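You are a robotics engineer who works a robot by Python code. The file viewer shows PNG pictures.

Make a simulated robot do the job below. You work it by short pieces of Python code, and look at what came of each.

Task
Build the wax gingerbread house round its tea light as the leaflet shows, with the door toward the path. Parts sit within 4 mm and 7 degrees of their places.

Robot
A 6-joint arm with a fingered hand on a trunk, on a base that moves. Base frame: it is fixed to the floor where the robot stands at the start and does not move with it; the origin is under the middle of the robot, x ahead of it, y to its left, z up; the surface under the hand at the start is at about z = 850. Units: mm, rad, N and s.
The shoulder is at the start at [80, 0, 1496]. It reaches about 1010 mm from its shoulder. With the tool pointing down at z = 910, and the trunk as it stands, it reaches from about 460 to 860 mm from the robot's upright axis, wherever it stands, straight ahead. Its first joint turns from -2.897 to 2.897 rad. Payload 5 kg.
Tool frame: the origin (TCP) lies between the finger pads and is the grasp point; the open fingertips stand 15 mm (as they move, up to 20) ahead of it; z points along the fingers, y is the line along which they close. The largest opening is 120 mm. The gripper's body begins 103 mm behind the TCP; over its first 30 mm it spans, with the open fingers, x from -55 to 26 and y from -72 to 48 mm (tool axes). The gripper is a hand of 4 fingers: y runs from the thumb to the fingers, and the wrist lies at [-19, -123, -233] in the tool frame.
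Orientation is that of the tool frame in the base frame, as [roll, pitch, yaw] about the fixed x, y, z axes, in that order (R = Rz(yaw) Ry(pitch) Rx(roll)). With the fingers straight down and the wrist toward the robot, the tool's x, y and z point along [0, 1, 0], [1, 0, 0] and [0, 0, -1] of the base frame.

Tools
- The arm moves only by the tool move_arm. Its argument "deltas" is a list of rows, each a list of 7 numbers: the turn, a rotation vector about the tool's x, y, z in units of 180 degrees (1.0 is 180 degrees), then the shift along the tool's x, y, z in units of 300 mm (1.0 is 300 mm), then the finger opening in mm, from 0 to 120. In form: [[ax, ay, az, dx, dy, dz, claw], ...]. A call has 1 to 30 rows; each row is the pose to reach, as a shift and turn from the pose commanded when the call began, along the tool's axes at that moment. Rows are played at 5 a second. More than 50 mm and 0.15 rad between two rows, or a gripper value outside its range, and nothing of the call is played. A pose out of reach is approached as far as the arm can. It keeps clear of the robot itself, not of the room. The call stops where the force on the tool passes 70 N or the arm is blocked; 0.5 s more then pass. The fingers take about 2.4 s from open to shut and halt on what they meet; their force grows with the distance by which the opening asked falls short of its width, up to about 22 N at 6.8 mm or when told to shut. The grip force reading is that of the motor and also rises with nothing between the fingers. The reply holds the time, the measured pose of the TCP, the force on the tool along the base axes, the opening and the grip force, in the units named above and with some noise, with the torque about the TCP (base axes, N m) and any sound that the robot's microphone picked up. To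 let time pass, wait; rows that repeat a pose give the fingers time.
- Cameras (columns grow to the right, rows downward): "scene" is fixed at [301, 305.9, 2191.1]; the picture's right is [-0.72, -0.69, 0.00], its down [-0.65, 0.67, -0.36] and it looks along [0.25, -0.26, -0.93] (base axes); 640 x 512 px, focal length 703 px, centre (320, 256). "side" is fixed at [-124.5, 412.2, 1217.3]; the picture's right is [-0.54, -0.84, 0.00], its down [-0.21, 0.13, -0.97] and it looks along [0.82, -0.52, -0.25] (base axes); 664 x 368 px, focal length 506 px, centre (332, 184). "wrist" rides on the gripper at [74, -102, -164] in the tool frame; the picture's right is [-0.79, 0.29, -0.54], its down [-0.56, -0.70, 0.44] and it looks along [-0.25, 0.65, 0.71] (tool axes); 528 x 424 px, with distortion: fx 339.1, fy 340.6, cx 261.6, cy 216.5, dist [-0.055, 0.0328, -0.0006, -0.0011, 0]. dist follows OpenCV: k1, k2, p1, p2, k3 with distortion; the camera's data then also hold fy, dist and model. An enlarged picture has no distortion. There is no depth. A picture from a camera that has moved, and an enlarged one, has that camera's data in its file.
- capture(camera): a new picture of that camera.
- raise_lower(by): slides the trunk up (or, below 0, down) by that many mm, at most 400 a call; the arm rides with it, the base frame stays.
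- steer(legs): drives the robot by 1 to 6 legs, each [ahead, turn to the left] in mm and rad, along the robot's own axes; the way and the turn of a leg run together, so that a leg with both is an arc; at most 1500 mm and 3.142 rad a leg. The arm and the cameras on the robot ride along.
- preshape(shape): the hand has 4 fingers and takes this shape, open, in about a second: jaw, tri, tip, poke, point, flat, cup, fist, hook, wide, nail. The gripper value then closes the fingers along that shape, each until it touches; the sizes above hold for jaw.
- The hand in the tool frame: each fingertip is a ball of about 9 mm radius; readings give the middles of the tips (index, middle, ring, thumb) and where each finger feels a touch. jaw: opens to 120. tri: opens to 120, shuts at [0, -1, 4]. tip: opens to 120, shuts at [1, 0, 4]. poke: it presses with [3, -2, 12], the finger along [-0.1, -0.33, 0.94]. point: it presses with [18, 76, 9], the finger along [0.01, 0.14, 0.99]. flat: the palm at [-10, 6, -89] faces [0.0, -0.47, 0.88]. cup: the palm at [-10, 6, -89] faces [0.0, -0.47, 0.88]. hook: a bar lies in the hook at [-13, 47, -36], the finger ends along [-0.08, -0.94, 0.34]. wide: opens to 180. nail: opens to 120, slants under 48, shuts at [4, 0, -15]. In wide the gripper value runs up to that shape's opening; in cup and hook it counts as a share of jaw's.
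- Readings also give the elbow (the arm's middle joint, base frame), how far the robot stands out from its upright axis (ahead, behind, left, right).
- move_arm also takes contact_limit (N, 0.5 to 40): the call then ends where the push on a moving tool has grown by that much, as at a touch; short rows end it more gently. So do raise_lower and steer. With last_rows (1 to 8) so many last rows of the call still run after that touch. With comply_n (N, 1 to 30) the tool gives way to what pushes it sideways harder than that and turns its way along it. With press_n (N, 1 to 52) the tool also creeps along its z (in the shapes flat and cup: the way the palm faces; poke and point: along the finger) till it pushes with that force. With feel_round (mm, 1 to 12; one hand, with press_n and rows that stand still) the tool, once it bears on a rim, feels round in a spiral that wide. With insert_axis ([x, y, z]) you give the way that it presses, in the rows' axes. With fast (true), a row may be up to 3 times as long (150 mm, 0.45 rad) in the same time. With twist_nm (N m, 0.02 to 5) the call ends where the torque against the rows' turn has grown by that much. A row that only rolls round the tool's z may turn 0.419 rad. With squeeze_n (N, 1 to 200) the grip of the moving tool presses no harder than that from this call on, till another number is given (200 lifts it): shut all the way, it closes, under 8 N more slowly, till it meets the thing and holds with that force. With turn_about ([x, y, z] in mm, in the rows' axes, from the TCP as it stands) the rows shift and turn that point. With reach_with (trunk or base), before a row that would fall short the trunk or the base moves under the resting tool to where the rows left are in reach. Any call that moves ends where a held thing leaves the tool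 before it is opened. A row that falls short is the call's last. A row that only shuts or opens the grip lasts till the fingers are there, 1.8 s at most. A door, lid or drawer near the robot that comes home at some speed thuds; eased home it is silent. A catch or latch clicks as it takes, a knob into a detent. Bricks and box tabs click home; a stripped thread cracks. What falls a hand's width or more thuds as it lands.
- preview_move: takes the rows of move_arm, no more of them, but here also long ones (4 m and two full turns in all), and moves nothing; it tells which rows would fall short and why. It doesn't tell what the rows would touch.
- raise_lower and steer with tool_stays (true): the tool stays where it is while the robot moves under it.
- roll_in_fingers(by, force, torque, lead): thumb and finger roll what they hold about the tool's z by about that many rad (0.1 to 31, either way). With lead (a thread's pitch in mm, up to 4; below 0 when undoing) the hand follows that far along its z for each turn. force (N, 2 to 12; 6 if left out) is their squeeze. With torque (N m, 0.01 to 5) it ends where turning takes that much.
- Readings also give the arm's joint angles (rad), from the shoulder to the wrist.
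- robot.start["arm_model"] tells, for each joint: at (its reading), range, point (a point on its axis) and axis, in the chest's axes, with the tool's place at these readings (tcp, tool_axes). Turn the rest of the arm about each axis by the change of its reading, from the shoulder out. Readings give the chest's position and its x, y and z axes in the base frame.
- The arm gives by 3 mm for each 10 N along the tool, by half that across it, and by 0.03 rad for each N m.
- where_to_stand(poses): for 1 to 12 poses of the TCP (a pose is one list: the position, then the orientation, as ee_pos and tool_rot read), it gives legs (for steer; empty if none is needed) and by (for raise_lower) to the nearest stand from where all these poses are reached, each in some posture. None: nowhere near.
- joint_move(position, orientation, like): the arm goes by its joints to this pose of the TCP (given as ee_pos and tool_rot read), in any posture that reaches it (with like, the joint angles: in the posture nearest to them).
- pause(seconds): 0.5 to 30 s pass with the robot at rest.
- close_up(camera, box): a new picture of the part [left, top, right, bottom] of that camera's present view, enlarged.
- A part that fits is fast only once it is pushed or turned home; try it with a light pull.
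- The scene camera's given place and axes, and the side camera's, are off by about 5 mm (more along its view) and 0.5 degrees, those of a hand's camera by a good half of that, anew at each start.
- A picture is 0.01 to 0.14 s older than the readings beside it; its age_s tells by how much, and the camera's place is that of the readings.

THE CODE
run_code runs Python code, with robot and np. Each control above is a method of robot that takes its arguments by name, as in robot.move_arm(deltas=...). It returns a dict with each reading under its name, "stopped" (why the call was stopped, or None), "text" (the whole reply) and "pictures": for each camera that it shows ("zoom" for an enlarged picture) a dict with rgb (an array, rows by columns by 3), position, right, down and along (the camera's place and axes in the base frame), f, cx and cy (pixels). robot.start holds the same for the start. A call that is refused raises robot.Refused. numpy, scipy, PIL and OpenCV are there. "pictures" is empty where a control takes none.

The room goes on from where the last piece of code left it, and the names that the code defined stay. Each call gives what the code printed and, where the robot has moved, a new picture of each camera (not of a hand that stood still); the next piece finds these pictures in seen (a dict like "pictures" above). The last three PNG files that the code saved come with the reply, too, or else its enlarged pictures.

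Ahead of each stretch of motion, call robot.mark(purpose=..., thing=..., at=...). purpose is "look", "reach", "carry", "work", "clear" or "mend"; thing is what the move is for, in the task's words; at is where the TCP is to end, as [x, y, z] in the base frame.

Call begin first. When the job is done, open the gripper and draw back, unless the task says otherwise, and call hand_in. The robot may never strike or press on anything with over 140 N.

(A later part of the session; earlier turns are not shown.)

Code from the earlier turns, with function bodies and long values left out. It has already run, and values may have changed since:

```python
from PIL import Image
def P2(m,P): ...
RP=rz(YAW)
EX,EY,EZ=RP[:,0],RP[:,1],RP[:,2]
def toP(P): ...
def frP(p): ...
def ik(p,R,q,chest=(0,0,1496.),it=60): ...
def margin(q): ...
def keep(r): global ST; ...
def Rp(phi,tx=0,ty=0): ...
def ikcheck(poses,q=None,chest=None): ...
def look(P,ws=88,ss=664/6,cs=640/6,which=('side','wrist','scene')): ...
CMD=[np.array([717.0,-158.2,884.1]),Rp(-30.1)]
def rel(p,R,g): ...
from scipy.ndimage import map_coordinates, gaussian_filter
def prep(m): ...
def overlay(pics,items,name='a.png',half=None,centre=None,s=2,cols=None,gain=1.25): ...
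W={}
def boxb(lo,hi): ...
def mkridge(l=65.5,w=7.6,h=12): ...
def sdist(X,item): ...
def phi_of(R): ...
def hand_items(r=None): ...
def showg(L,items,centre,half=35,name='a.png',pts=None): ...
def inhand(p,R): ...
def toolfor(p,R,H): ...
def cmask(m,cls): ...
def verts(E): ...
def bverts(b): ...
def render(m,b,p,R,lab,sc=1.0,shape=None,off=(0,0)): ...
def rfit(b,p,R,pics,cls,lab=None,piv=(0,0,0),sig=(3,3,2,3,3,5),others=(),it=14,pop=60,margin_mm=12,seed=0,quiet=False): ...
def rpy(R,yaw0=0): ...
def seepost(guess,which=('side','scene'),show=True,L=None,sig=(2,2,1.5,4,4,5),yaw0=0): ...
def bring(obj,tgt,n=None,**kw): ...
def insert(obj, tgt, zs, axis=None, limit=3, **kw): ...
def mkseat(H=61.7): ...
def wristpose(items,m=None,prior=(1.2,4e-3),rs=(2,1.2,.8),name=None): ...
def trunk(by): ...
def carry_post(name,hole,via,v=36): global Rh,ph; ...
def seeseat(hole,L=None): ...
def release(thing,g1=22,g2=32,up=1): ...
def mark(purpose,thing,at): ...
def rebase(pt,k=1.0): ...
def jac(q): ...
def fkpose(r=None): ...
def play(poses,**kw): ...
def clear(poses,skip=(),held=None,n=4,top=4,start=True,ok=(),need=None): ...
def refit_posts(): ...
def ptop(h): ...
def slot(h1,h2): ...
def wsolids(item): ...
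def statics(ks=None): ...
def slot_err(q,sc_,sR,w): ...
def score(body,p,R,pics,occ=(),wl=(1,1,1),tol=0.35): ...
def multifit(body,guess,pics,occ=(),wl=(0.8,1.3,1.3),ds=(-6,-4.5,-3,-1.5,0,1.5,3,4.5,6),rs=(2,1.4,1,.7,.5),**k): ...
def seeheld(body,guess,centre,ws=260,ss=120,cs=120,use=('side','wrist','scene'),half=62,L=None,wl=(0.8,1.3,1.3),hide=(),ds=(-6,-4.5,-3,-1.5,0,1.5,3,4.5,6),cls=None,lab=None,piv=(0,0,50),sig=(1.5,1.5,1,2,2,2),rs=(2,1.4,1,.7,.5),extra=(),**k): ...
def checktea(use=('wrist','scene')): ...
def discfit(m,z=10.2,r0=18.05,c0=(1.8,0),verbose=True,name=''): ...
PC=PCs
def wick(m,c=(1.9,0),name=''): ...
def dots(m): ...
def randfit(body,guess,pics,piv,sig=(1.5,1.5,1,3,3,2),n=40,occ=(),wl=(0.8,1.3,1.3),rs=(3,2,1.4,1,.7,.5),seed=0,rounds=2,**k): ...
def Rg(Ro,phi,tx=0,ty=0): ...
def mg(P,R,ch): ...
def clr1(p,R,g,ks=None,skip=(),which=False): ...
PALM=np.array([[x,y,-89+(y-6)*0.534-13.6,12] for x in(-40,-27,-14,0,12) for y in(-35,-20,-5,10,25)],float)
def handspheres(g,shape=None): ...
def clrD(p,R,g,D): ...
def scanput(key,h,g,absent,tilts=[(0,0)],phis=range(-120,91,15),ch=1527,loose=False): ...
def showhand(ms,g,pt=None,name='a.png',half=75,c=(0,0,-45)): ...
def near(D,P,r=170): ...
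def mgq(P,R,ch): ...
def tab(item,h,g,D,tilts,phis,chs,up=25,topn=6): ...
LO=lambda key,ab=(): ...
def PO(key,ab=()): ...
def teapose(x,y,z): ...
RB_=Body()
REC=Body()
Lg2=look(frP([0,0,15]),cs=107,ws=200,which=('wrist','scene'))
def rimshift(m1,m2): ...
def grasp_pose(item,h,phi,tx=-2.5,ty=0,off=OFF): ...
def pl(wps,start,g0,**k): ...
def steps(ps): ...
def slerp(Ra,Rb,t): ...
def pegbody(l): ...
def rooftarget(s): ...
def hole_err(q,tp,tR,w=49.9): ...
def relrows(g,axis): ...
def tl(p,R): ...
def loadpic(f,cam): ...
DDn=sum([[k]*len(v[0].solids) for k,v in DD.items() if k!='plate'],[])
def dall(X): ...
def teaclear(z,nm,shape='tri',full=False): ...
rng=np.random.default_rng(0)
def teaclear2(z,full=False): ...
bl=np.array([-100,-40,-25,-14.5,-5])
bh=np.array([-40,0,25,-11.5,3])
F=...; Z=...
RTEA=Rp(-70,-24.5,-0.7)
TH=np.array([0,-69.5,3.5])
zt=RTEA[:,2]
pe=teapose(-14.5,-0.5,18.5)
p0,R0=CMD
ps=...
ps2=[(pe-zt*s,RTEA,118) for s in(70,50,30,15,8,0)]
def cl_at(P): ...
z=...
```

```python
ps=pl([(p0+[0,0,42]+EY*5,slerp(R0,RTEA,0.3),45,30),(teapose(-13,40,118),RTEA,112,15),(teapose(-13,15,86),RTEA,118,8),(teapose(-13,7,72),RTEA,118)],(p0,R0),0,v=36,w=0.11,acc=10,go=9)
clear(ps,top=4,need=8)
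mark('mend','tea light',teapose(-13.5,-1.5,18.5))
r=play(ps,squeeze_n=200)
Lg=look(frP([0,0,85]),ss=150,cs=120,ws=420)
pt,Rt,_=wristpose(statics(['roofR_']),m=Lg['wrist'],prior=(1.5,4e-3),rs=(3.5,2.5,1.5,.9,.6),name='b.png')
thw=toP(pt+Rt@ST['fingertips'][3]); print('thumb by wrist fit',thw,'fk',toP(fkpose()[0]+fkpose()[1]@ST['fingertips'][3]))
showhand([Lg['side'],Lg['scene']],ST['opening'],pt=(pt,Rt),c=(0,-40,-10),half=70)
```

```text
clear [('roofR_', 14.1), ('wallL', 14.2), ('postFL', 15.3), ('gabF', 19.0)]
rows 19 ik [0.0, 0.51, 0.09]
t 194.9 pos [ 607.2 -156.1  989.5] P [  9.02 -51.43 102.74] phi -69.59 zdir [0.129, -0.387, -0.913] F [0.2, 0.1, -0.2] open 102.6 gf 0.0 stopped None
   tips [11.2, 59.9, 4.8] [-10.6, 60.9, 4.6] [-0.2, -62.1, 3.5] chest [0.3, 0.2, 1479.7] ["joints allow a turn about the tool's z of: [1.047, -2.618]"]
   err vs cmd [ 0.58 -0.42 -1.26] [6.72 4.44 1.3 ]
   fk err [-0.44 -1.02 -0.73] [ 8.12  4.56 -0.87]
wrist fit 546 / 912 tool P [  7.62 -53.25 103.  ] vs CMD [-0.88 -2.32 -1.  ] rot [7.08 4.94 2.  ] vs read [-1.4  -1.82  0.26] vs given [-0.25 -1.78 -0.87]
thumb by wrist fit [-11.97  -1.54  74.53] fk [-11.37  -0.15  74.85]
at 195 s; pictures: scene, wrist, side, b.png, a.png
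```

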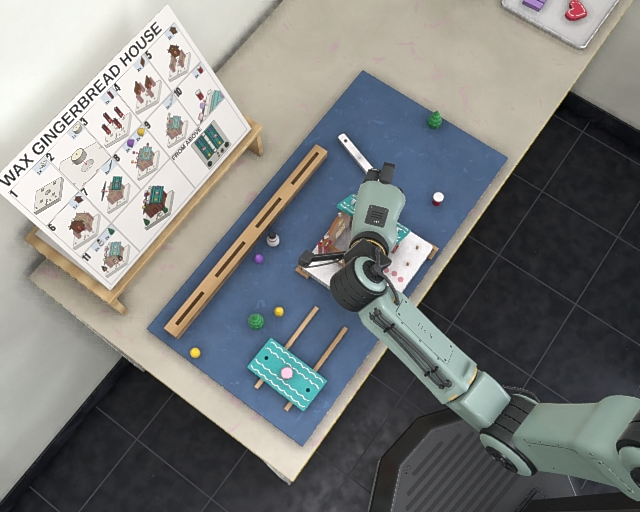

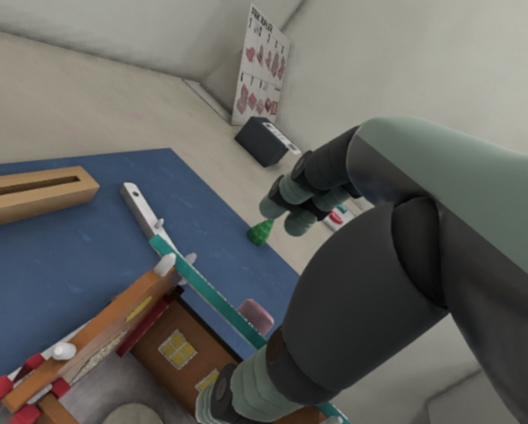

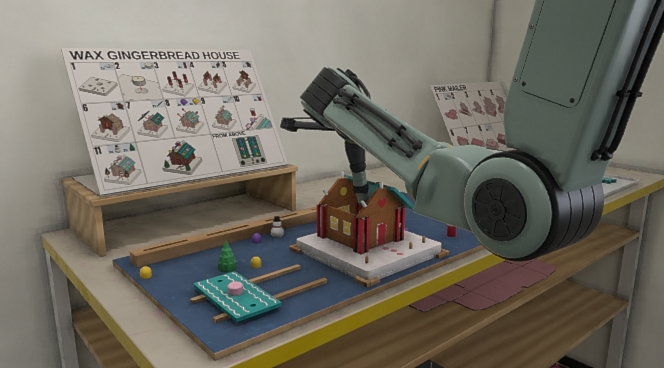

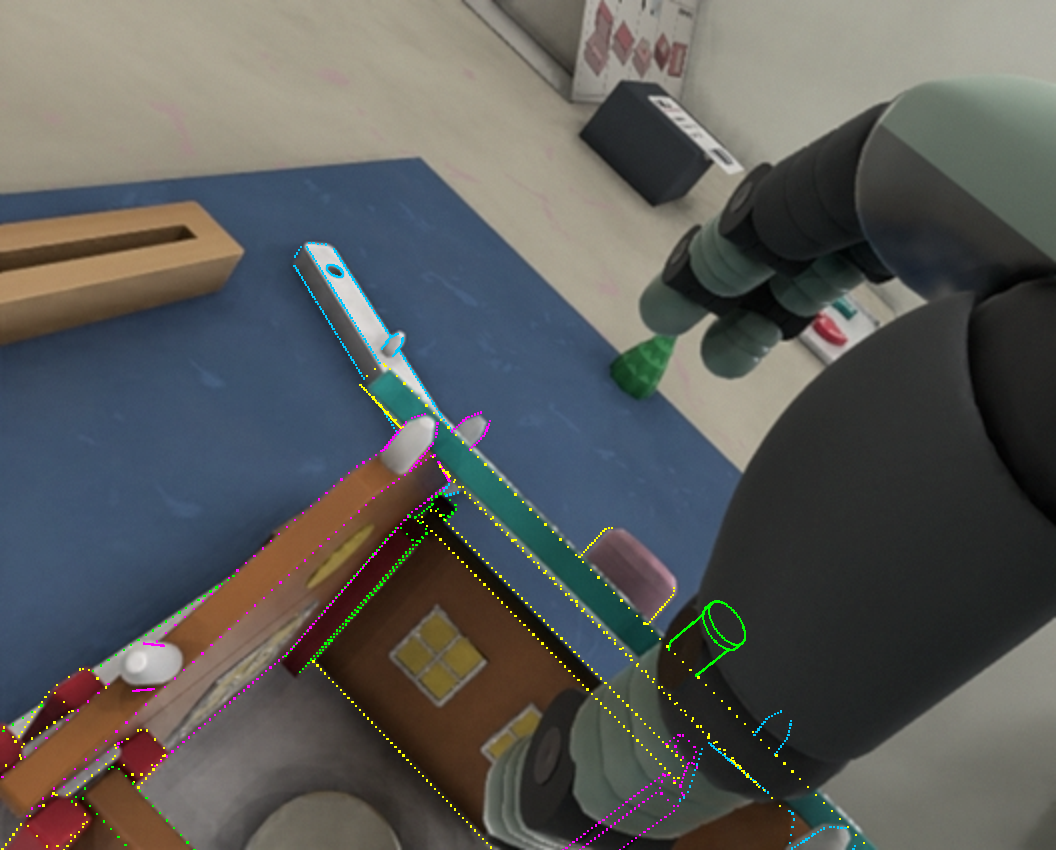

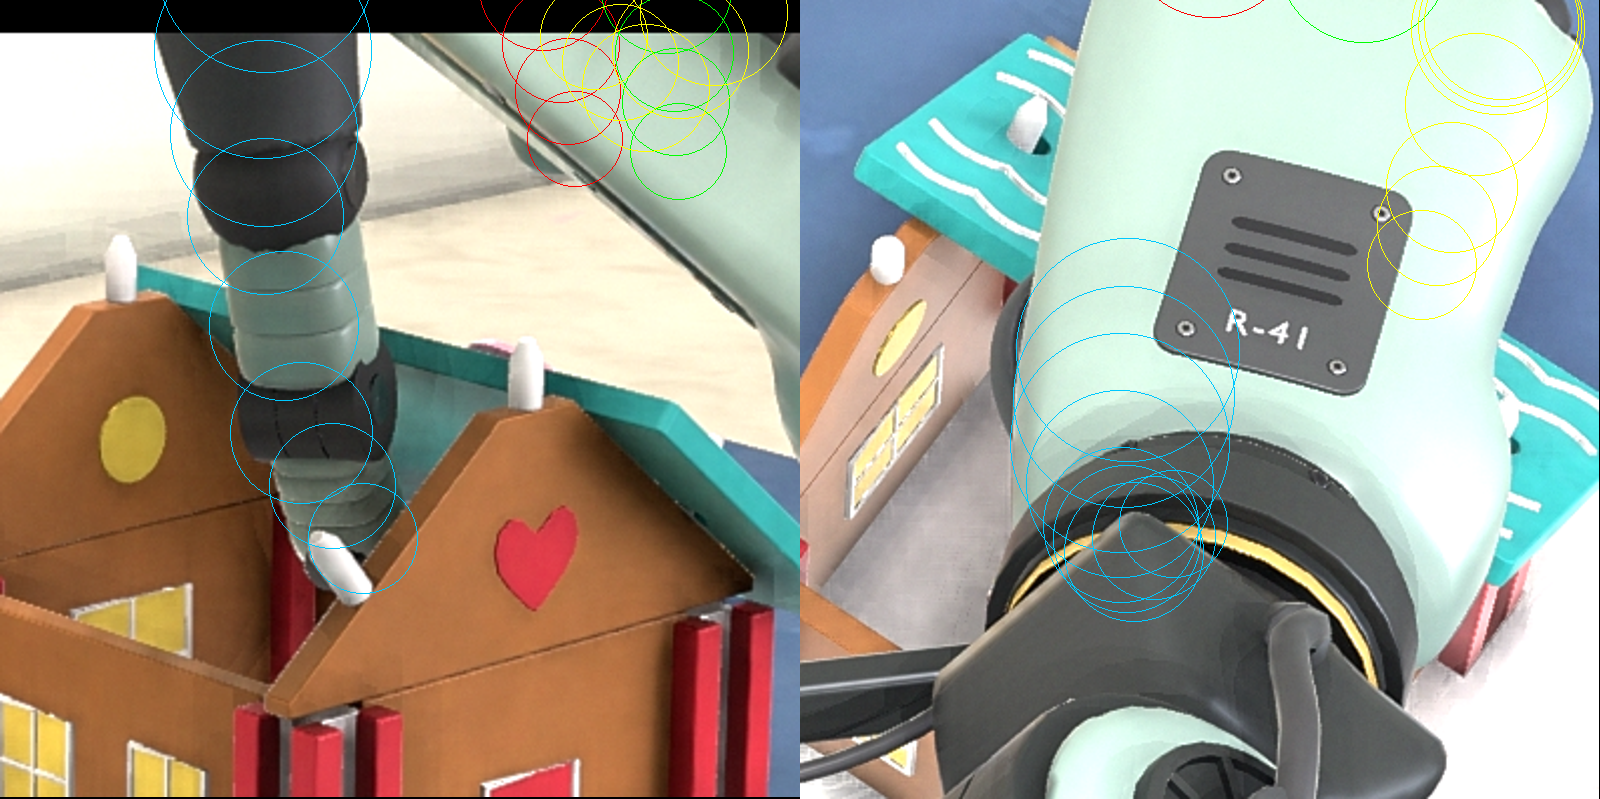

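```python
co=np.array([0.8,1.6,0.5])
pts=[(-13,6,68),(-13,3,59),(-13,0,48),(-13.2,-1.8,38),(-13.5,-2.3,30),(-13.5,-2,26)]
ps=[(teapose(*(np.array(P)+co)),RTEA,118) for P in pts]
c0=ps[-1]
r=play(ps,contact_limit=3)
Lg=look(frP([0,0,60]),ss=150,ws=440,which=('side','wrist'))
pt,Rt,_=wristpose(statics(['roofR_']),m=Lg['wrist'],prior=(1.5,4e-3),rs=(3.5,2.5,1.5,.9,.6),name='b.png')
thw=toP(pt+Rt@ST['fingertips'][3]); print('thumb by wrist fit',thw,'fk',toP(fkpose()[0]+fkpose()[1]@ST['fingertips'][3]))
showhand([Lg['side']],ST['opening'],pt=(pt,Rt),c=(0,-55,-50),half=70)
```

```text
rows 6 ik [0.0, 0.63, 0.03]
t 197.5 pos [ 608.4 -162.8  943.5] P [  9.29 -58.23  56.74] phi -69.59 zdir [0.129, -0.387, -0.913] F [0.1, 0.3, -0.7] open 113.7 gf 0.1 stopped None
   tips [11.1, 65.0, 5.4] [-11.1, 67.3, 4.0] [-0.5, -68.8, 2.7] chest [0.4, 0.2, 1479.7] ["joints allow a turn about the tool's z of: [1.396, -3.142]"]
   err vs cmd [ 0.48  0.17 -1.76] [6.72 4.44 1.3 ]
   fk err [-0.58 -1.1  -0.82] [7.28 3.49 0.69]
wrist fit 479 / 878 tool P [  7.2  -59.27  58.12] vs CMD [-1.6  -0.94 -0.38] rot [7.86 3.54 0.52] vs read [-2.09 -1.04  1.38] vs given [0.33 0.71 1.41]
thumb by wrist fit [-14.79  -1.57  27.67] fk [-13.78  -1.75  27.2 ]
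at 198 s; pictures: scene, wrist, side, b.png, a.png
```

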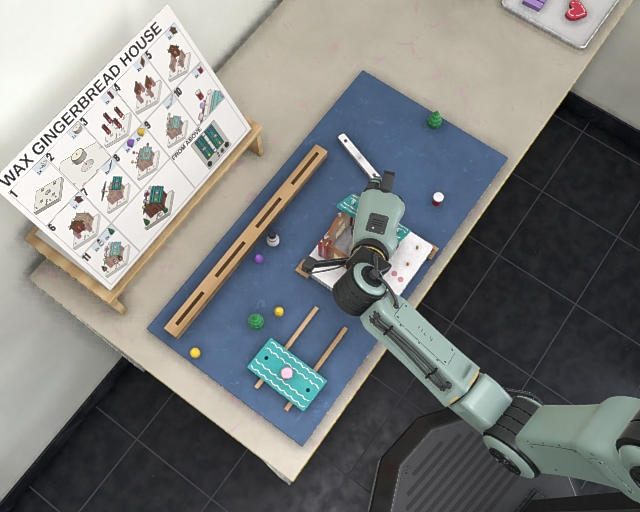

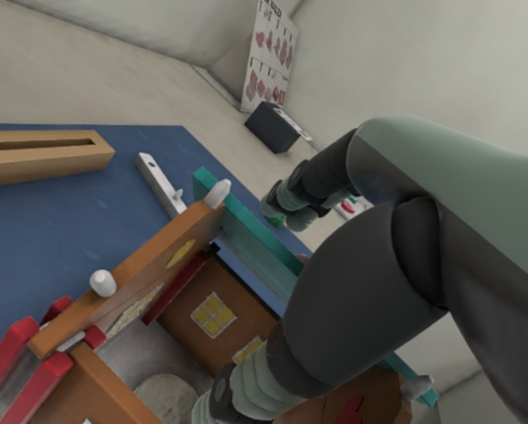

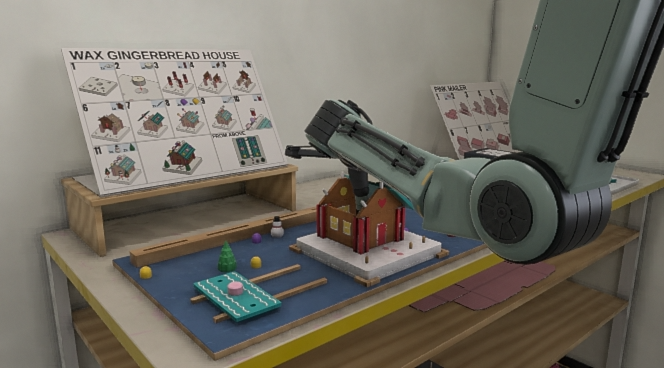

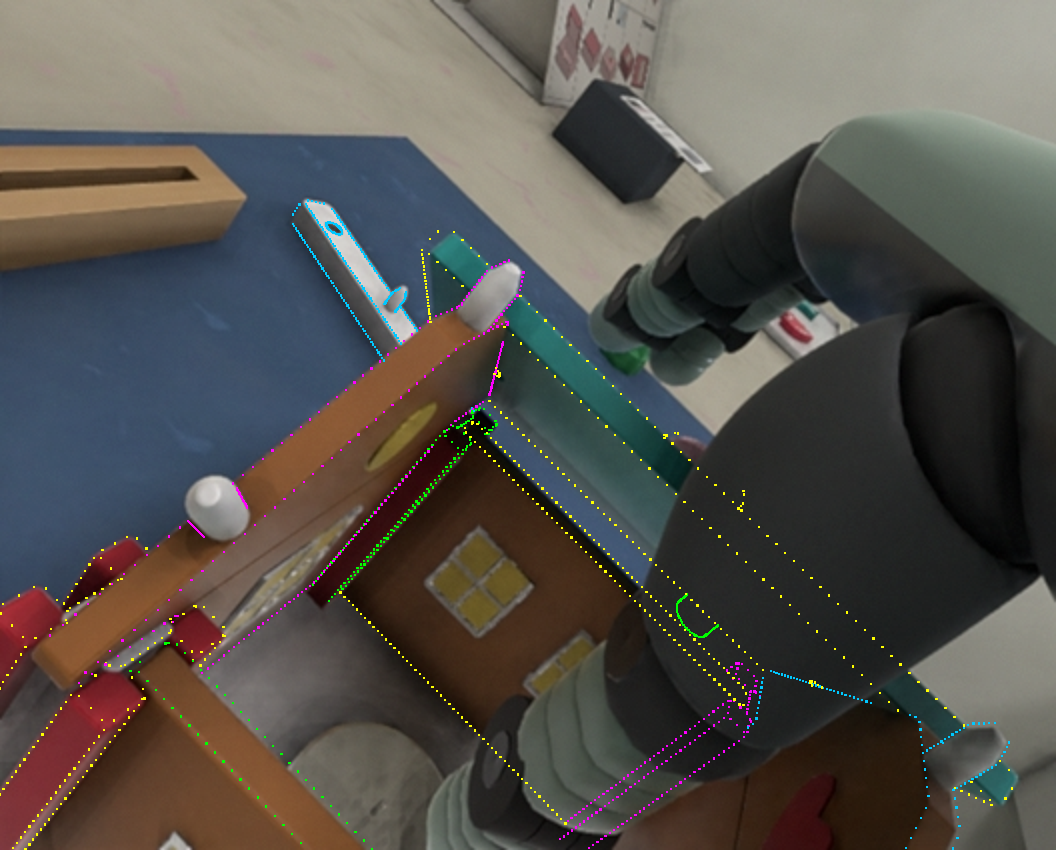

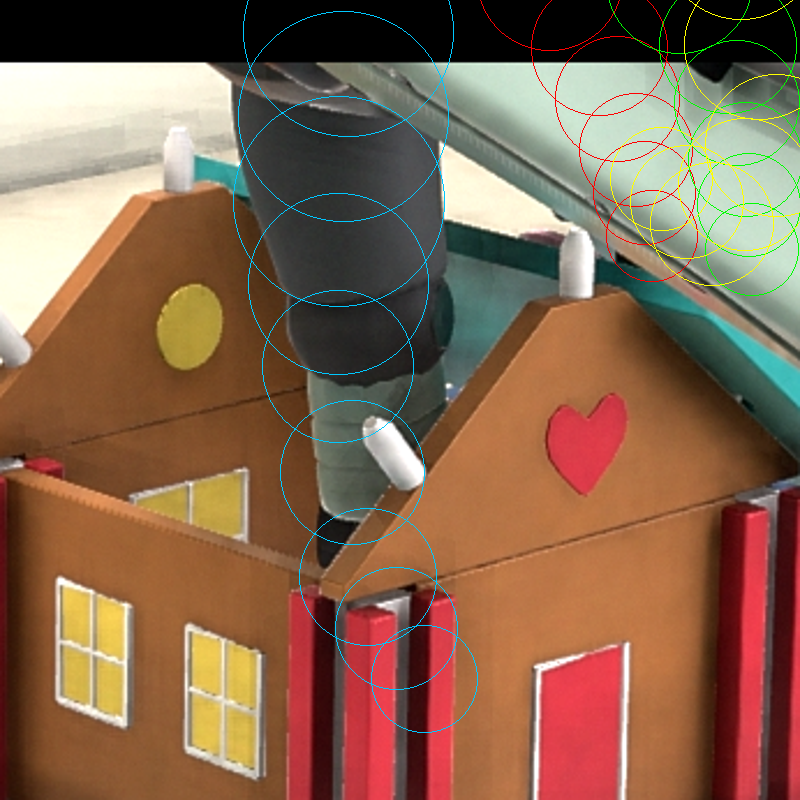

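```python
def wristtea(name):
    a=look(frP([0,0,60]),ws=440,which=('wrist',))['wrist']; b=look(frP([3,0,10]),ws=130,which=('wrist',))['wrist']
    wristpose(statics(['roofR_']),m=a,prior=(1.5,4e-3),rs=(3.5,2.5,1.5,.9,.6)); b['C'],b['R']=a['C'].copy(),a['R'].copy(); return b
w0=wristtea('a')
c0=[CMD[0].copy(),CMD[1].copy()]; f0=fkpose()[0]
ps=[(c0[0]-[0,0,z]+EY*min(1.5,z*0.4),c0[1],118) for z in(2.5,5,6.8,8,9,10,11,12,12.8)]
r=play(ps,contact_limit=2.2)
dz=fkpose()[0]-f0; print('moved',dz@RP, r.get('touch'))
if r['stopped']: CMD[:]=[c0[0]+[0,0,dz[2]]+EY*1.5,c0[1]]
w1=wristtea('b')
overlay([w0,w1],[(RB_,frP([1.2,0,10.2]),RP),(REC,frP([0,0,0]),RP)],half=28,centre=frP([0,0,8]),gain=2.2)
```

```text
wrist fit 470 / 863 tool P [  7.2  -59.25  58.13] vs CMD [-1.6  -0.92 -0.38] rot [7.94 3.49 0.61] vs read [-2.09 -1.02  1.39] vs given [0.33 0.74 1.42]
rows 9 ik [0.0, 0.72, 0.02]
t 199.2 pos [ 606.6 -162.   936.9] P [  7.62 -57.19  50.14] phi -69.68 zdir [0.126, -0.385, -0.914] F [0.5, -1.3, -0.2] open 113.5 gf 0.0 stopped stopped in row 6: the force on the tool changed by as much as was asked; the commanded pose now lies on the row's line, as far along as the tool got
   tips [11.1, 65.0, 5.4] [-11.1, 67.3, 4.0] [-0.5, -68.8, 2.7] chest [0.2, 0.1, 1479.7] ['touch: [-, -, [-31.8, -11.1, -42.0], -]', "joints allow a turn about the tool's z of: [1.396, -3.142]", "stopped in row 6: the force on the tool changed by as much as was asked; the commanded pose now lies on the row's line, as far along as the tool got"]
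   err vs cmd [0. 0. 0.] [0. 0. 0.]
   fk err [ 0.41 -0.06  0.31] [ 0.16 -0.61  2.24]
moved [-0.19  2.18 -7.24] [None, None, [-31.8, -11.1, -42.0], None]
wrist fit 572 / 956 tool P [  6.56 -57.64  51.16] vs CMD [-2.24 -0.8  -0.1 ] rot [13.12  0.22  0.63] vs read [-1.06 -0.44  1.02] vs given [0.69 0.42 0.89]
at 199 s; pictures: scene, wrist, side, a.png
```

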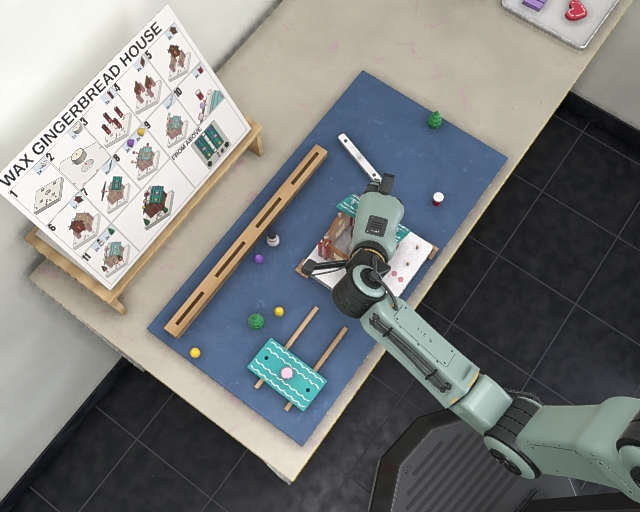

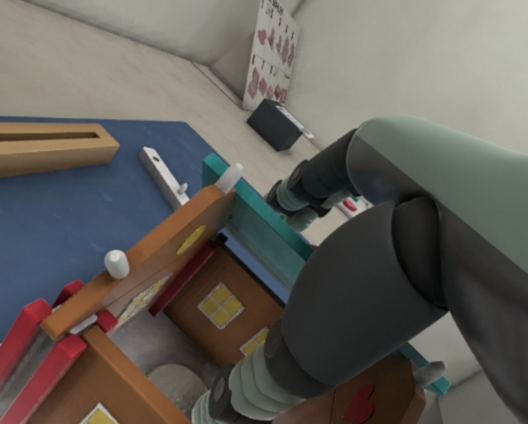

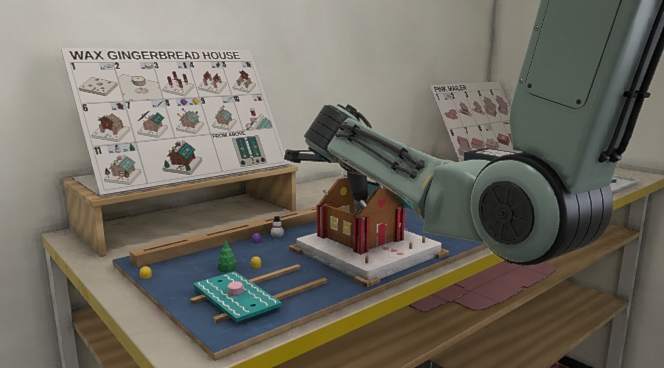

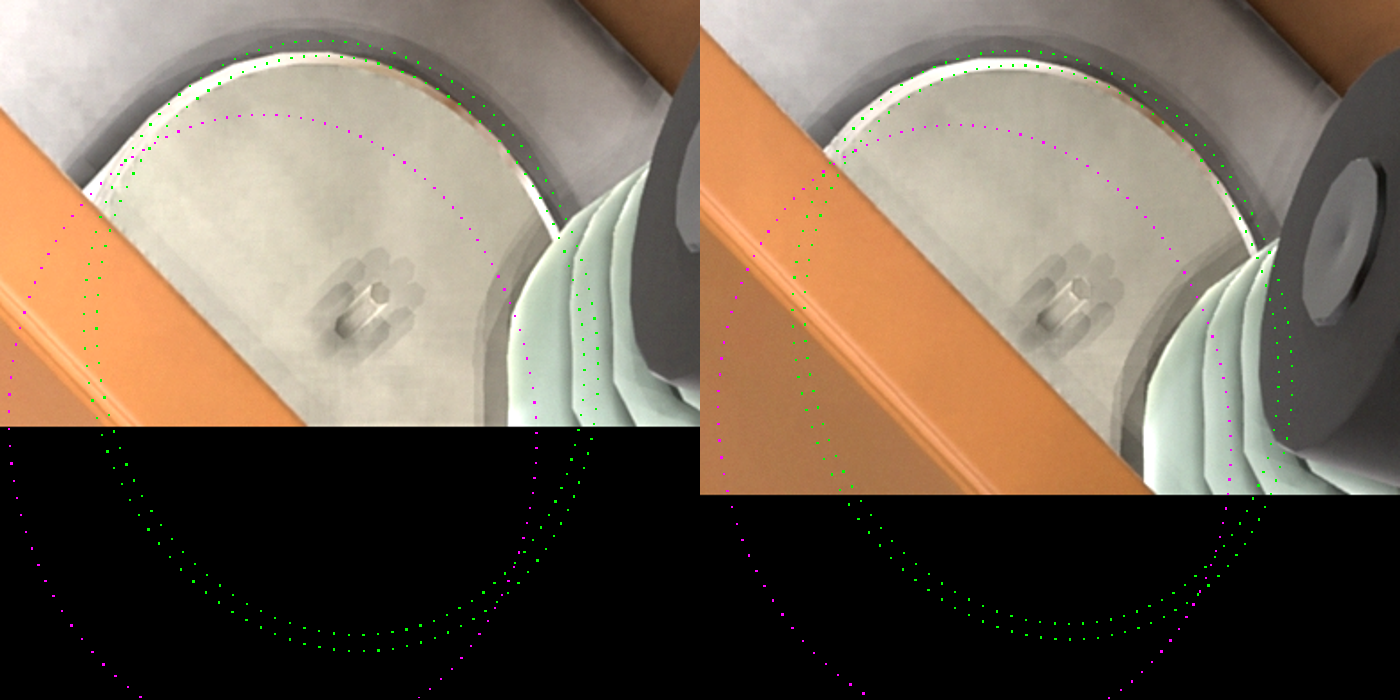

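```python
PALM=np.vstack([PALM,[[-34,-2.5,-46.5,10],[-33.5,-5,-57,9.5]]])
def hs2():
    S=handspheres(114); S=np.vstack([S,[[14,-40,-95,20],[10,-25,-100,18]]])
    for i in range(33,46): S[i,1]+=4*min(1,(i-32)/3)*min(1,(46-i)/4)
    return S
S2=hs2(); THn=np.array([-0.5,-68.8,2.7])
def tc3(z,full=False):
    phi,tx,ty,px,py=z; R=Rp(phi,tx,ty); p=frP([px,py,16.5])-R@THn; X=S2[:,:3]@R.T+p; D=dall(X)-S2[:,3]
    if full: return {k:(round(min(D[j].min() for j in range(len(DDn)) if DDn[j]==k),1)) for k in set(DDn)},[(int(i),round(D[:,i].min(),1)) for i in np.argsort(D.min(0))[:6]]
    return D.min()
pt,Rt=fkpose(); X=S2[:,:3]@Rt.T+pt; D=dall(X)-S2[:,3]; print('now',[(int(i),DDn[D[:,i].argmin()],round(D[:,i].min(),1)) for i in np.argsort(D.min(0))[:8]],toP(pt+Rt@THn))
bl=np.array([-85,-40,-20,-14.5,-9]); bh=np.array([-40,-10,20,-11.5,3])
Z=bl+(bh-bl)*rng.random((900,5)); F=np.array([tc3(z) for z in Z])
for it_ in range(10):
    e=Z[np.argsort(-F)[:15]]; Z2=np.clip(e[rng.integers(0,15,120)]+rng.normal(size=(120,5))*(bh-bl)*0.06*0.75**it_,bl,bh); Z=np.vstack([e,Z2]); F=np.array([tc3(z) for z in Z])
z=Z[F.argmax()]; print(z.round(1),tc3(z,True))
for zz in([-70,-29,-1,-13.5,-8],[-62,-29,-1,-13.5,-8],[-62,-29,-5,-13,-8]): print(zz,tc3(zz,True))
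Lg=look(frP([0,0,90]),ss=130,which=('side',)); overlay([Lg['side']],[W['roofR_'],W['gabF'],W['gabB']],half=(80,45),centre=frP([0,0,90]),gain=1.8)
```

```text
now [(94, 'roofR_', np.float64(-0.1)), (95, 'roofR_', np.float64(2.9)), (50, 'roofR_', np.float64(5.8)), (51, 'roofR_', np.float64(6.1)), (52, 'roofR_', np.float64(6.3)), (54, 'roofR_', np.float64(6.6)), (55, 'roofR_', np.float64(6.6)), (53, 'roofR_', np.float64(6.6))] [-14.06   0.49  20.14]
[-58.9 -28.7  -1.2 -14.2  -9. ] ({'gabB': np.float64(26.4), 'wallL': np.float64(11.7), 'postFL': np.float64(6.0), 'gabF': np.float64(6.0), 'roofR_': np.float64(3.6), 'postBR': np.float64(29.5), 'postFR': np.float64(17.8), 'postBL': np.float64(33.5), 'wallR': np.float64(20.5)}, [(94, np.float64(3.6)), (43, np.float64(3.6)), (55, np.float64(3.8)), (54, np.float64(3.8)), (53, np.float64(4.4)), (44, np.float64(5.4))])
[-70, -29, -1, -13.5, -8] ({'gabB': np.float64(28.0), 'wallL': np.float64(9.7), 'postFL': np.float64(10.2), 'gabF': np.float64(5.0), 'roofR_': np.float64(1.1), 'postBR': np.float64(33.4), 'postFR': np.float64(18.4), 'postBL': np.float64(33.5), 'wallR': np.float64(20.5)}, [(94, np.float64(1.1)), (95, np.float64(3.3)), (43, np.float64(4.9)), (50, np.float64(5.1)), (66, np.float64(5.8)), (51, np.float64(5.9))])
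[-62, -29, -1, -13.5, -8] ({'gabB': np.float64(27.1), 'wallL': np.float64(10.2), 'postFL': np.float64(7.1), 'gabF': np.float64(5.8), 'roofR_': np.float64(2.5), 'postBR': np.float64(30.1), 'postFR': np.float64(18.5), 'postBL': np.float64(33.5), 'wallR': np.float64(20.5)}, [(94, np.float64(2.5)), (54, np.float64(4.5)), (55, np.float64(4.5)), (43, np.float64(4.6)), (53, np.float64(4.9)), (95, np.float64(4.9))])
[-62, -29, -5, -13, -8] ({'gabB': np.float64(24.1), 'wallL': np.float64(9.1), 'postFL': np.float64(11.4), 'gabF': np.float64(8.0), 'roofR_': np.float64(-0.1), 'postBR': np.float64(29.0), 'postFR': np.float64(19.0), 'postBL': np.float64(32.1), 'wallR': np.float64(22.6)}, [(94, np.float64(-0.1)), (54, np.float64(0.4)), (55, np.float64(0.4)), (53, np.float64(1.4)), (56, np.float64(2.8)), (52, np.float64(3.1))])
at 199 s; pictures: a.png
```

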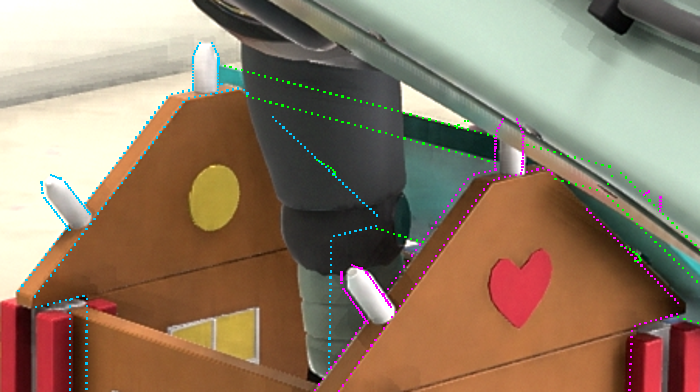

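```python
R0=CMD[1].copy(); thc=CMD[0]+R0@THn            # commanded thumb point
err=toP(pt+Rt@THn)-toP(thc); print('err',err)
R1=Rp(-60.5,-29,-0.5)
def tpz(x,y,z,R): return frP(np.array([x,y,z])-err)-R@THn
ps=[(tpz(-14.1,-2.2,22,slerp(R0,R1,.33)),slerp(R0,R1,.33),118),(tpz(-14.2,-5.5,23,slerp(R0,R1,.7)),slerp(R0,R1,.7),118),(tpz(-14.3,-8.3,22.5,R1),R1,118)]+[(tpz(-14.3,-8.3,z,R1),R1,118) for z in(21,19.8,18.8,17.8,16.8,15.8,15)]
for p,R,g in ps: print(round((dall(S2[:,:3]@R.T+p+RP@err)-S2[:,3]).min(),1),end=' ')
r=play(ps,contact_limit=2.2)
thf=toP(fkpose()[0]+fkpose()[1]@THn); print('thumb',thf,r.get('touch'))
if r['stopped']: CMD[:]=[tpz(-14.3,-8.3,thf[2],R1),R1]
w1=wristtea('b')
overlay([w0,w1],[(RB_,frP([1.2,0,10.2]),RP),(REC,frP([0,0,0]),RP)],half=28,centre=frP([0,0,8]),gain=2.2)
```

```text
err [-1.   -0.15 -0.14]
3.1 5.5 5.3 5.3 4.5 3.9 3.3 3.1 2.4 1.8 rows 10 ik [0.0, 0.79, 0.08]
t 201.4 pos [ 614.4 -161.2  940.4] P [ 15.46 -57.46  53.64] phi -60.24 zdir [0.228, -0.419, -0.879] F [-0.2, -0.4, -0.3] open 116.4 gf 0.1 stopped stopped in row 8: the force on the tool changed by as much as was asked; the commanded pose now lies on the row's line, as far along as the tool got
   tips [11.1, 65.0, 5.4] [-10.5, 68.0, 4.6] [0.1, -69.0, 1.6] chest [0.3, 0.2, 1479.7] ["joints allow a turn about the tool's z of: [1.92, -3.142]", "stopped in row 8: the force on the tool changed by as much as was asked; the commanded pose now lies on the row's line, as far along as the tool got"]
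   err vs cmd [0. 0. 0.] [0. 0. 0.]
   fk err [ 0.37 -0.55  0.95] [-1.51 -2.39 -1.09]
thumb [-13.86  -6.93  19.24] None
wrist fit 410 / 733 tool P [ 14.39 -58.17  54.98] vs CMD [-2.01  0.81 -0.11] rot [ 9.55  1.84 -2.7 ] vs read [-1.07 -0.71  1.34] vs given [-0.    0.81  0.67]
at 201 s; pictures: scene, wrist, side, a.png
```

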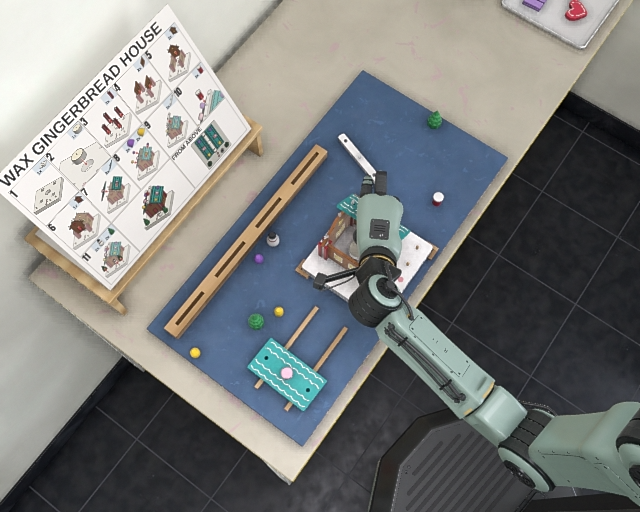

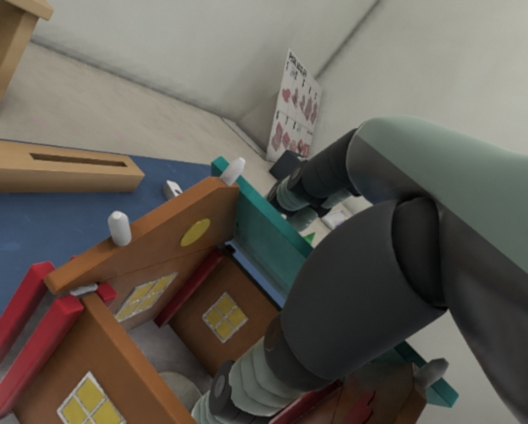

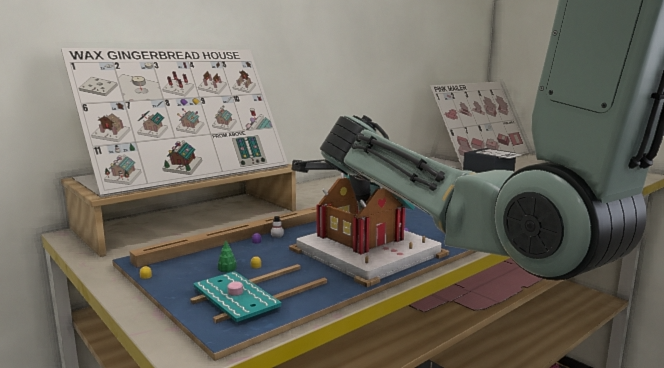

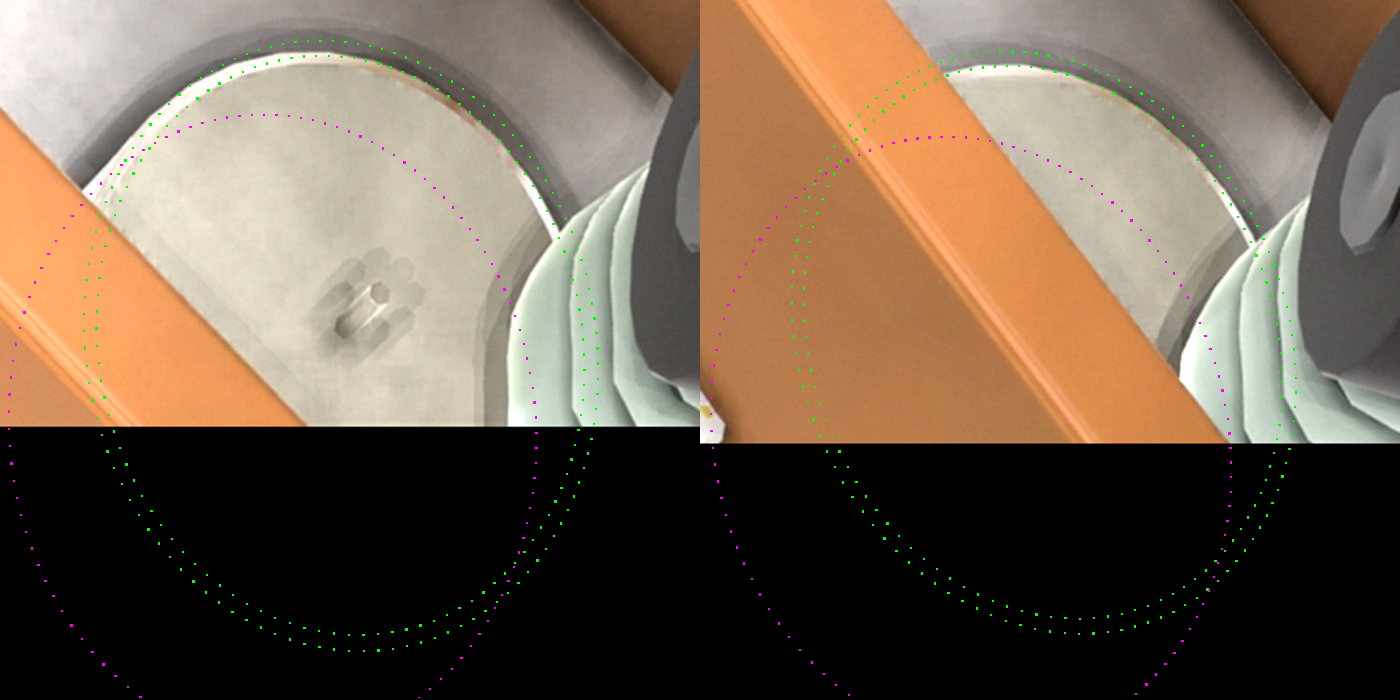

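```python
c0=[CMD[0].copy(),CMD[1].copy()]
ps=[(c0[0]-[0,0,z]+EX*x,c0[1],118) for z,x in((1.2,0),(2.2,0),(2.3,1),(2.3,2.1),(2.3,3.2))]
r=play(ps,contact_limit=6)
thf=toP(fkpose()[0]+fkpose()[1]@ST['fingertips'][3]); print('thumb',thf,r.get('touch'))
if r.get('touch') and r['touch'][3]: print('contact',toP(fkpose()[0]+fkpose()[1]@r['touch'][3]))
w2=wristtea('b')
overlay([w1,w2],[(RB_,frP([1.2,0,10.2]),RP),(REC,frP([0,0,0]),RP)],half=28,centre=frP([0,0,8]),gain=2.2)
mT=look(PC+[0,0,10],which=('scene',))['scene']; Image.fromarray(mT['rgb']).save('b.png')
```

```text
rows 5 ik [0.0, 0.86, 0.01]
t 202.8 pos [ 618.2 -160.5  937.7] P [ 19.32 -57.28  50.94] phi -60.16 zdir [0.227, -0.419, -0.879] F [-1.1, 0.0, 0.7] open 116.4 gf 0.0 stopped None
   tips [11.1, 65.0, 5.4] [-10.5, 68.0, 4.6] [0.8, -67.9, 1.5] chest [0.2, 0.1, 1479.6] ['touch: [-, -, -, [4.5, -79.8, 6.5]]', "joints allow a turn about the tool's z of: [1.92, -3.316]"]
   err vs cmd [-0.51  1.64 -1.85] [6.82 6.81 0.51]
   fk err [-0.42  0.12 -0.3 ] [ 8.72  3.55 -1.63]
thumb [-9.31 -7.21 18.81] [None, None, None, [4.5, -79.8, 6.5]]
contact [-10.12   1.6    8.71]
wrist fit 438 / 743 tool P [ 17.93 -58.99  52.76] vs CMD [-1.67 -0.01 -0.02] rot [10.69  4.68 -0.9 ] vs read [-1.39 -1.7   1.82] vs given [ 1.09 -0.57  0.44]
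at 203 s; pictures: scene, wrist, side, a.png, b.png
```

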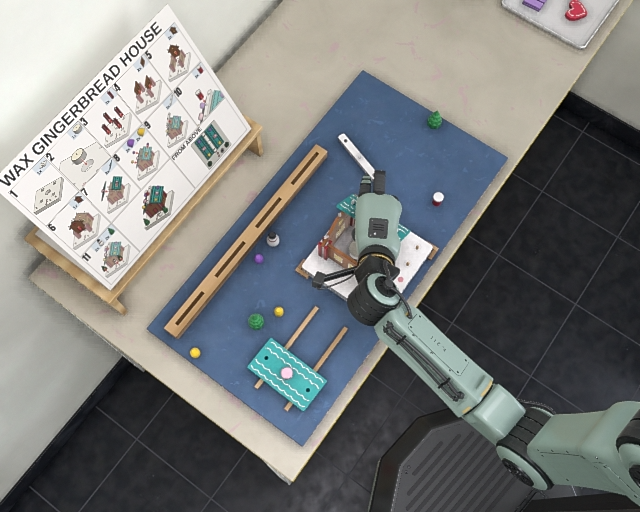

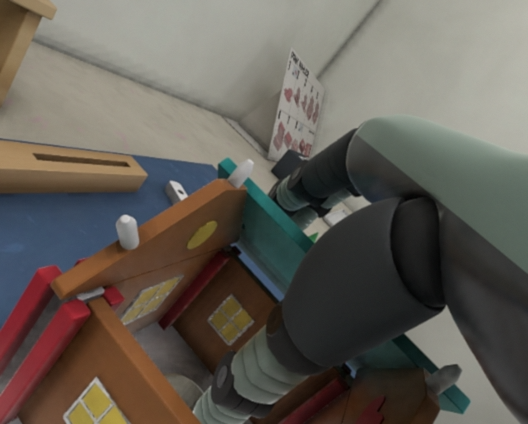

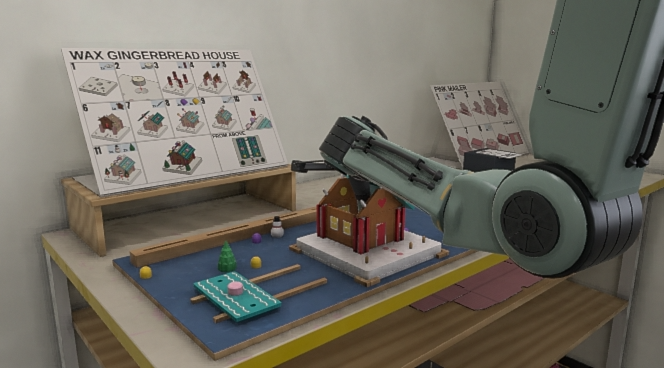

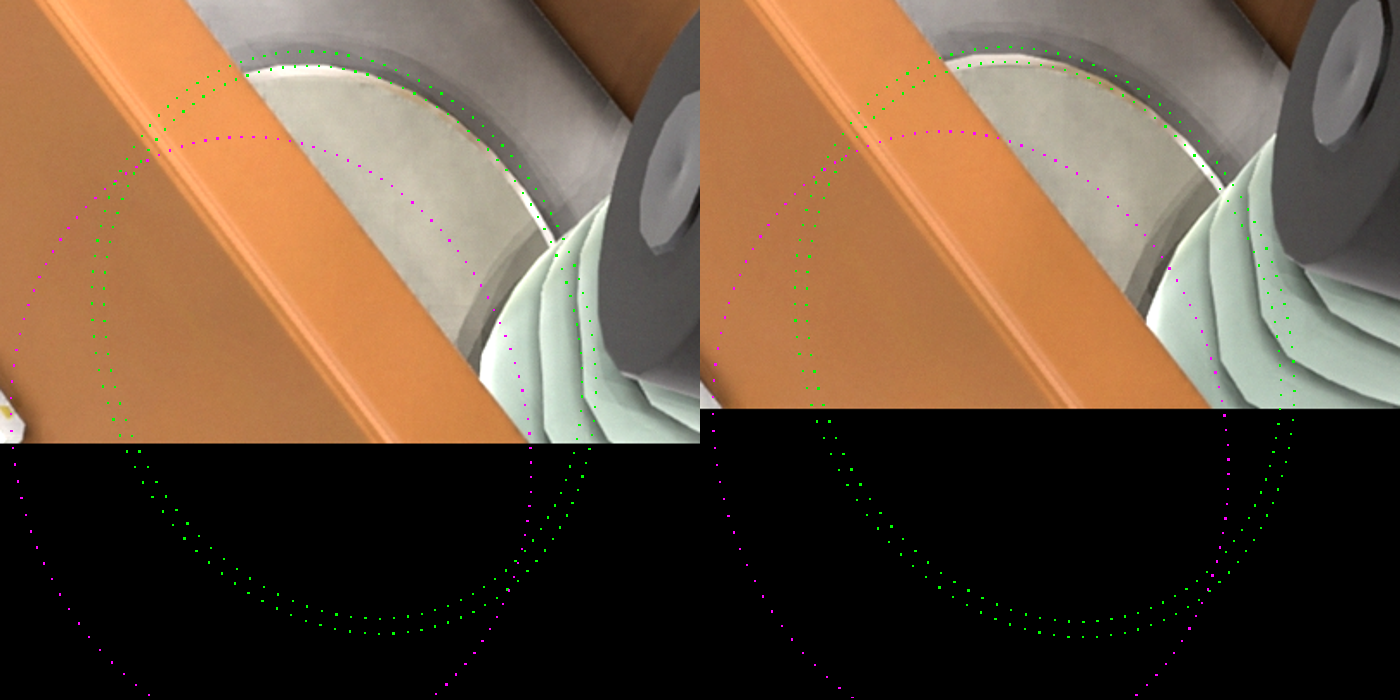

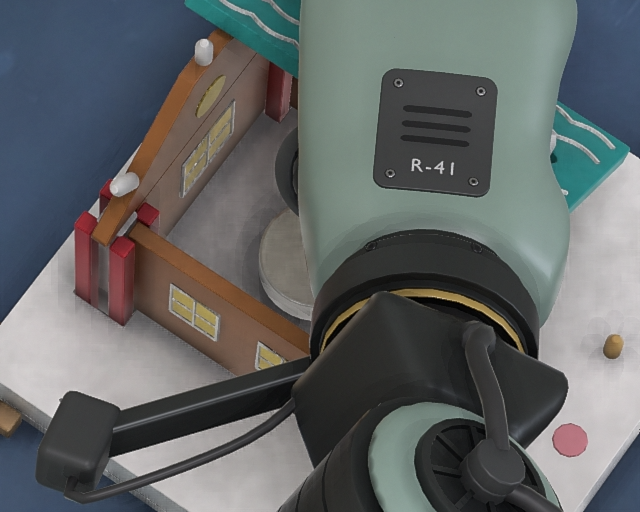

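```python
def rimprof(m,angs=(5,20,35,50,65,80)):
    lab=prep(m); rr=np.arange(16,21.5,0.05); out=[]
    for a0 in angs:
        a=np.radians(np.linspace(a0-6,a0+6,25)); P=np.stack([1.2+rr[None]*np.cos(a)[:,None],0.2+rr[None]*np.sin(a)[:,None],np.full((len(a),len(rr)),10.2)],-1)@RP.T+PC
        u=P2(m,P)-0.5; b=map_coordinates(lab[...,2],[u[...,1],u[...,0]],order=1).mean(0); Lc=map_coordinates(lab[...,0],[u[...,1],u[...,0]],order=1).mean(0)
        g=-gaussian_filter(Lc,3,order=1); j=[j for j in range(10,len(rr)-2) if g[j]>=g[j-1] and g[j]>g[j+1] and g[j]>0.15]
        out.append(rr[j[0]] if j else np.nan)
    return np.round(out,2)
ref=loadpic('pics/505_zoom.png','scene'); ref2=loadpic('pics/562_zoom.png','scene')
for nm,m in[('flat at wall',Lg2['scene']),('3 s later',ref),('21 s later',ref2),('now',mT)]: print(nm,rimprof(m))
overlay([Lg2['scene'],ref2,mT],[(RB_,frP([1.2,0.2,10.2]),RP),(REC,frP([0,0,0]),RP)],half=24,centre=frP([2,2,6]),gain=1.6)
```

```text
flat at wall [18.85 18.75 18.7  18.3  18.35 18.4 ]
3 s later [18.2  18.2  18.2  18.25 18.35 18.4 ]
21 s later [18.35 18.55 18.4    nan   nan 18.25]
now [18.2  18.15 18.05 18.15 18.2    nan]
at 203 s; pictures: a.png
```

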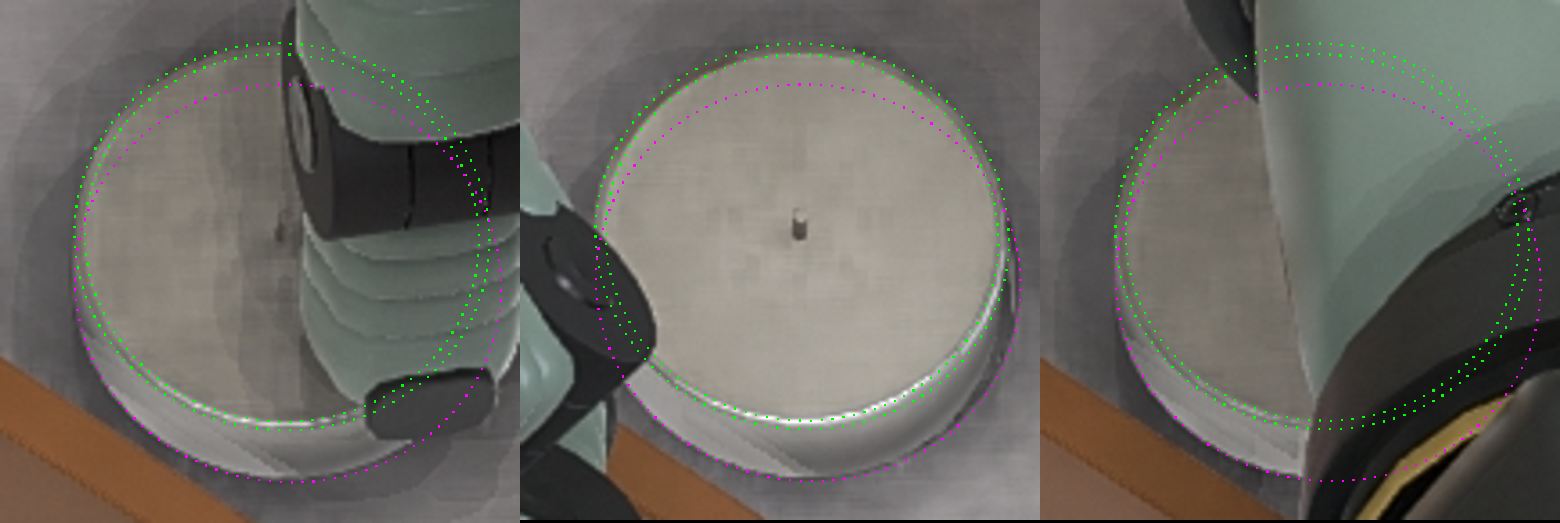

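```python
OFFE=np.array([0,-0.5,3.2])
pg,Rg_=grasp_pose(W['roofL'],2.6,-85.5,0.5,3.5,off=OFFE); print('TCP',toP(pg),phi_of(Rg_) if 'phi_of' in globals() else '')
p0,R0=CMD; th0=toP(p0+R0@THn); print(th0)
def tpr(P,R): return frP(P)-R@THn
Rm=Rp(-64,-26,0)
pre=[(p0+[0,0,2]-EX*0.6,R0,118),(p0+[0,0,8]+EY*1.5-EX*1.5,R0,118)]
ps=pre+pl([(tpr([-12,1,52],Rm),Rm,118,12),(tpr([-12,14,82],Rm),Rm,112,15),(tpr([-14,70,112],Rm),Rm,90,30),(pg+RP@[0,-45,62],slerp(Rm,Rg_,0.55),80,40),(pg+[0,0,22],Rg_,78,14),(pg,Rg_,78)],(pre[-1][0],R0),118)
steps(ps); print([round((dall(S2[:,:3]@R.T+p)-S2[:,3]).min(),1) for p,R,g in ps[:8]]); clear(ps[2:],skip=('tea',),top=6,start=False); print(ikcheck(ps)[:3])
qq=np.array(ST['joint angles']); ms_=[]
for p,R,g in ps: qq,e=ik(p,R,qq,ST['chest position']); ms_.append(round(float(margin(qq)),2))
print(ms_)
rw=[rel(*a) for a in ps]; print(robot.preview_move(deltas=rw)['text'])
```

```text
TCP [-31.3  279.66  -9.06] 3.000000000000007
[-10.1   -8.15  17.08]
   [ 19.  -59.   54.8] d 2 r 0.000 g 118
   [ 18.1 -57.5  60.8] d 6 r 0.000 g 118
   [ 17.1 -56.1  68.7] d 8 r 0.027 g 118
   [ 15.1 -49.7  92.8] d 25 r 0.053 g 116
   [ 14.4 -23.3 123.7] d 41 r 0.001 g 105
   [ 11.2  21.  138.2] d 47 r 0.015 g 91
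   [  3.   65.1 123.9] d 47 r 0.060 g 88
   [ -5.7 108.1 105.9] d 47 r 0.065 g 86
   [-14.4 151.1  87.9] d 47 r 0.065 g 84
   [-23.1 194.1  69.9] d 47 r 0.065 g 82
   [-30.  235.8  48.9] d 47 r 0.098 g 80
   [-31.3 260.9  29.6] d 32 r 0.122 g 79
   [-31.3 275.5  14.8] d 21 r 0.088 g 78
   [-31.3 279.7  -2.5] d 18 r 0.025 g 78
   [-31.3 279.7  -9.1] d 7 r 0.000 g 78
[np.float64(2.2), np.float64(3.8), np.float64(9.1), np.float64(12.4), np.float64(19.2), np.float64(30.9), np.float64(18.8), np.float64(28.2)]
clear [('mat', -2.2), ('roofL', 2.7), ('wallL', 9.2), ('postFL', 9.6), ('gabF', 12.6), ('roofR_', 13.4)]
(np.float64(0.0), np.float64(0.05), np.float64(0.14))
[0.87, 0.85, 0.83, 0.76, 0.66, 0.54, 0.43, 0.33, 0.23, 0.15, 0.09, 0.06, 0.05, 0.08, 0.1]
every row is in reach
fingertips at the last pose, as now bent (base frame): [[545.0, 105.0, 873.0], [524.0, 98.0, 872.0], [484.0, 167.0, 941.0], [509.0, 233.0, 877.0]]
at 203 s; pictures: scene, wrist, side
```

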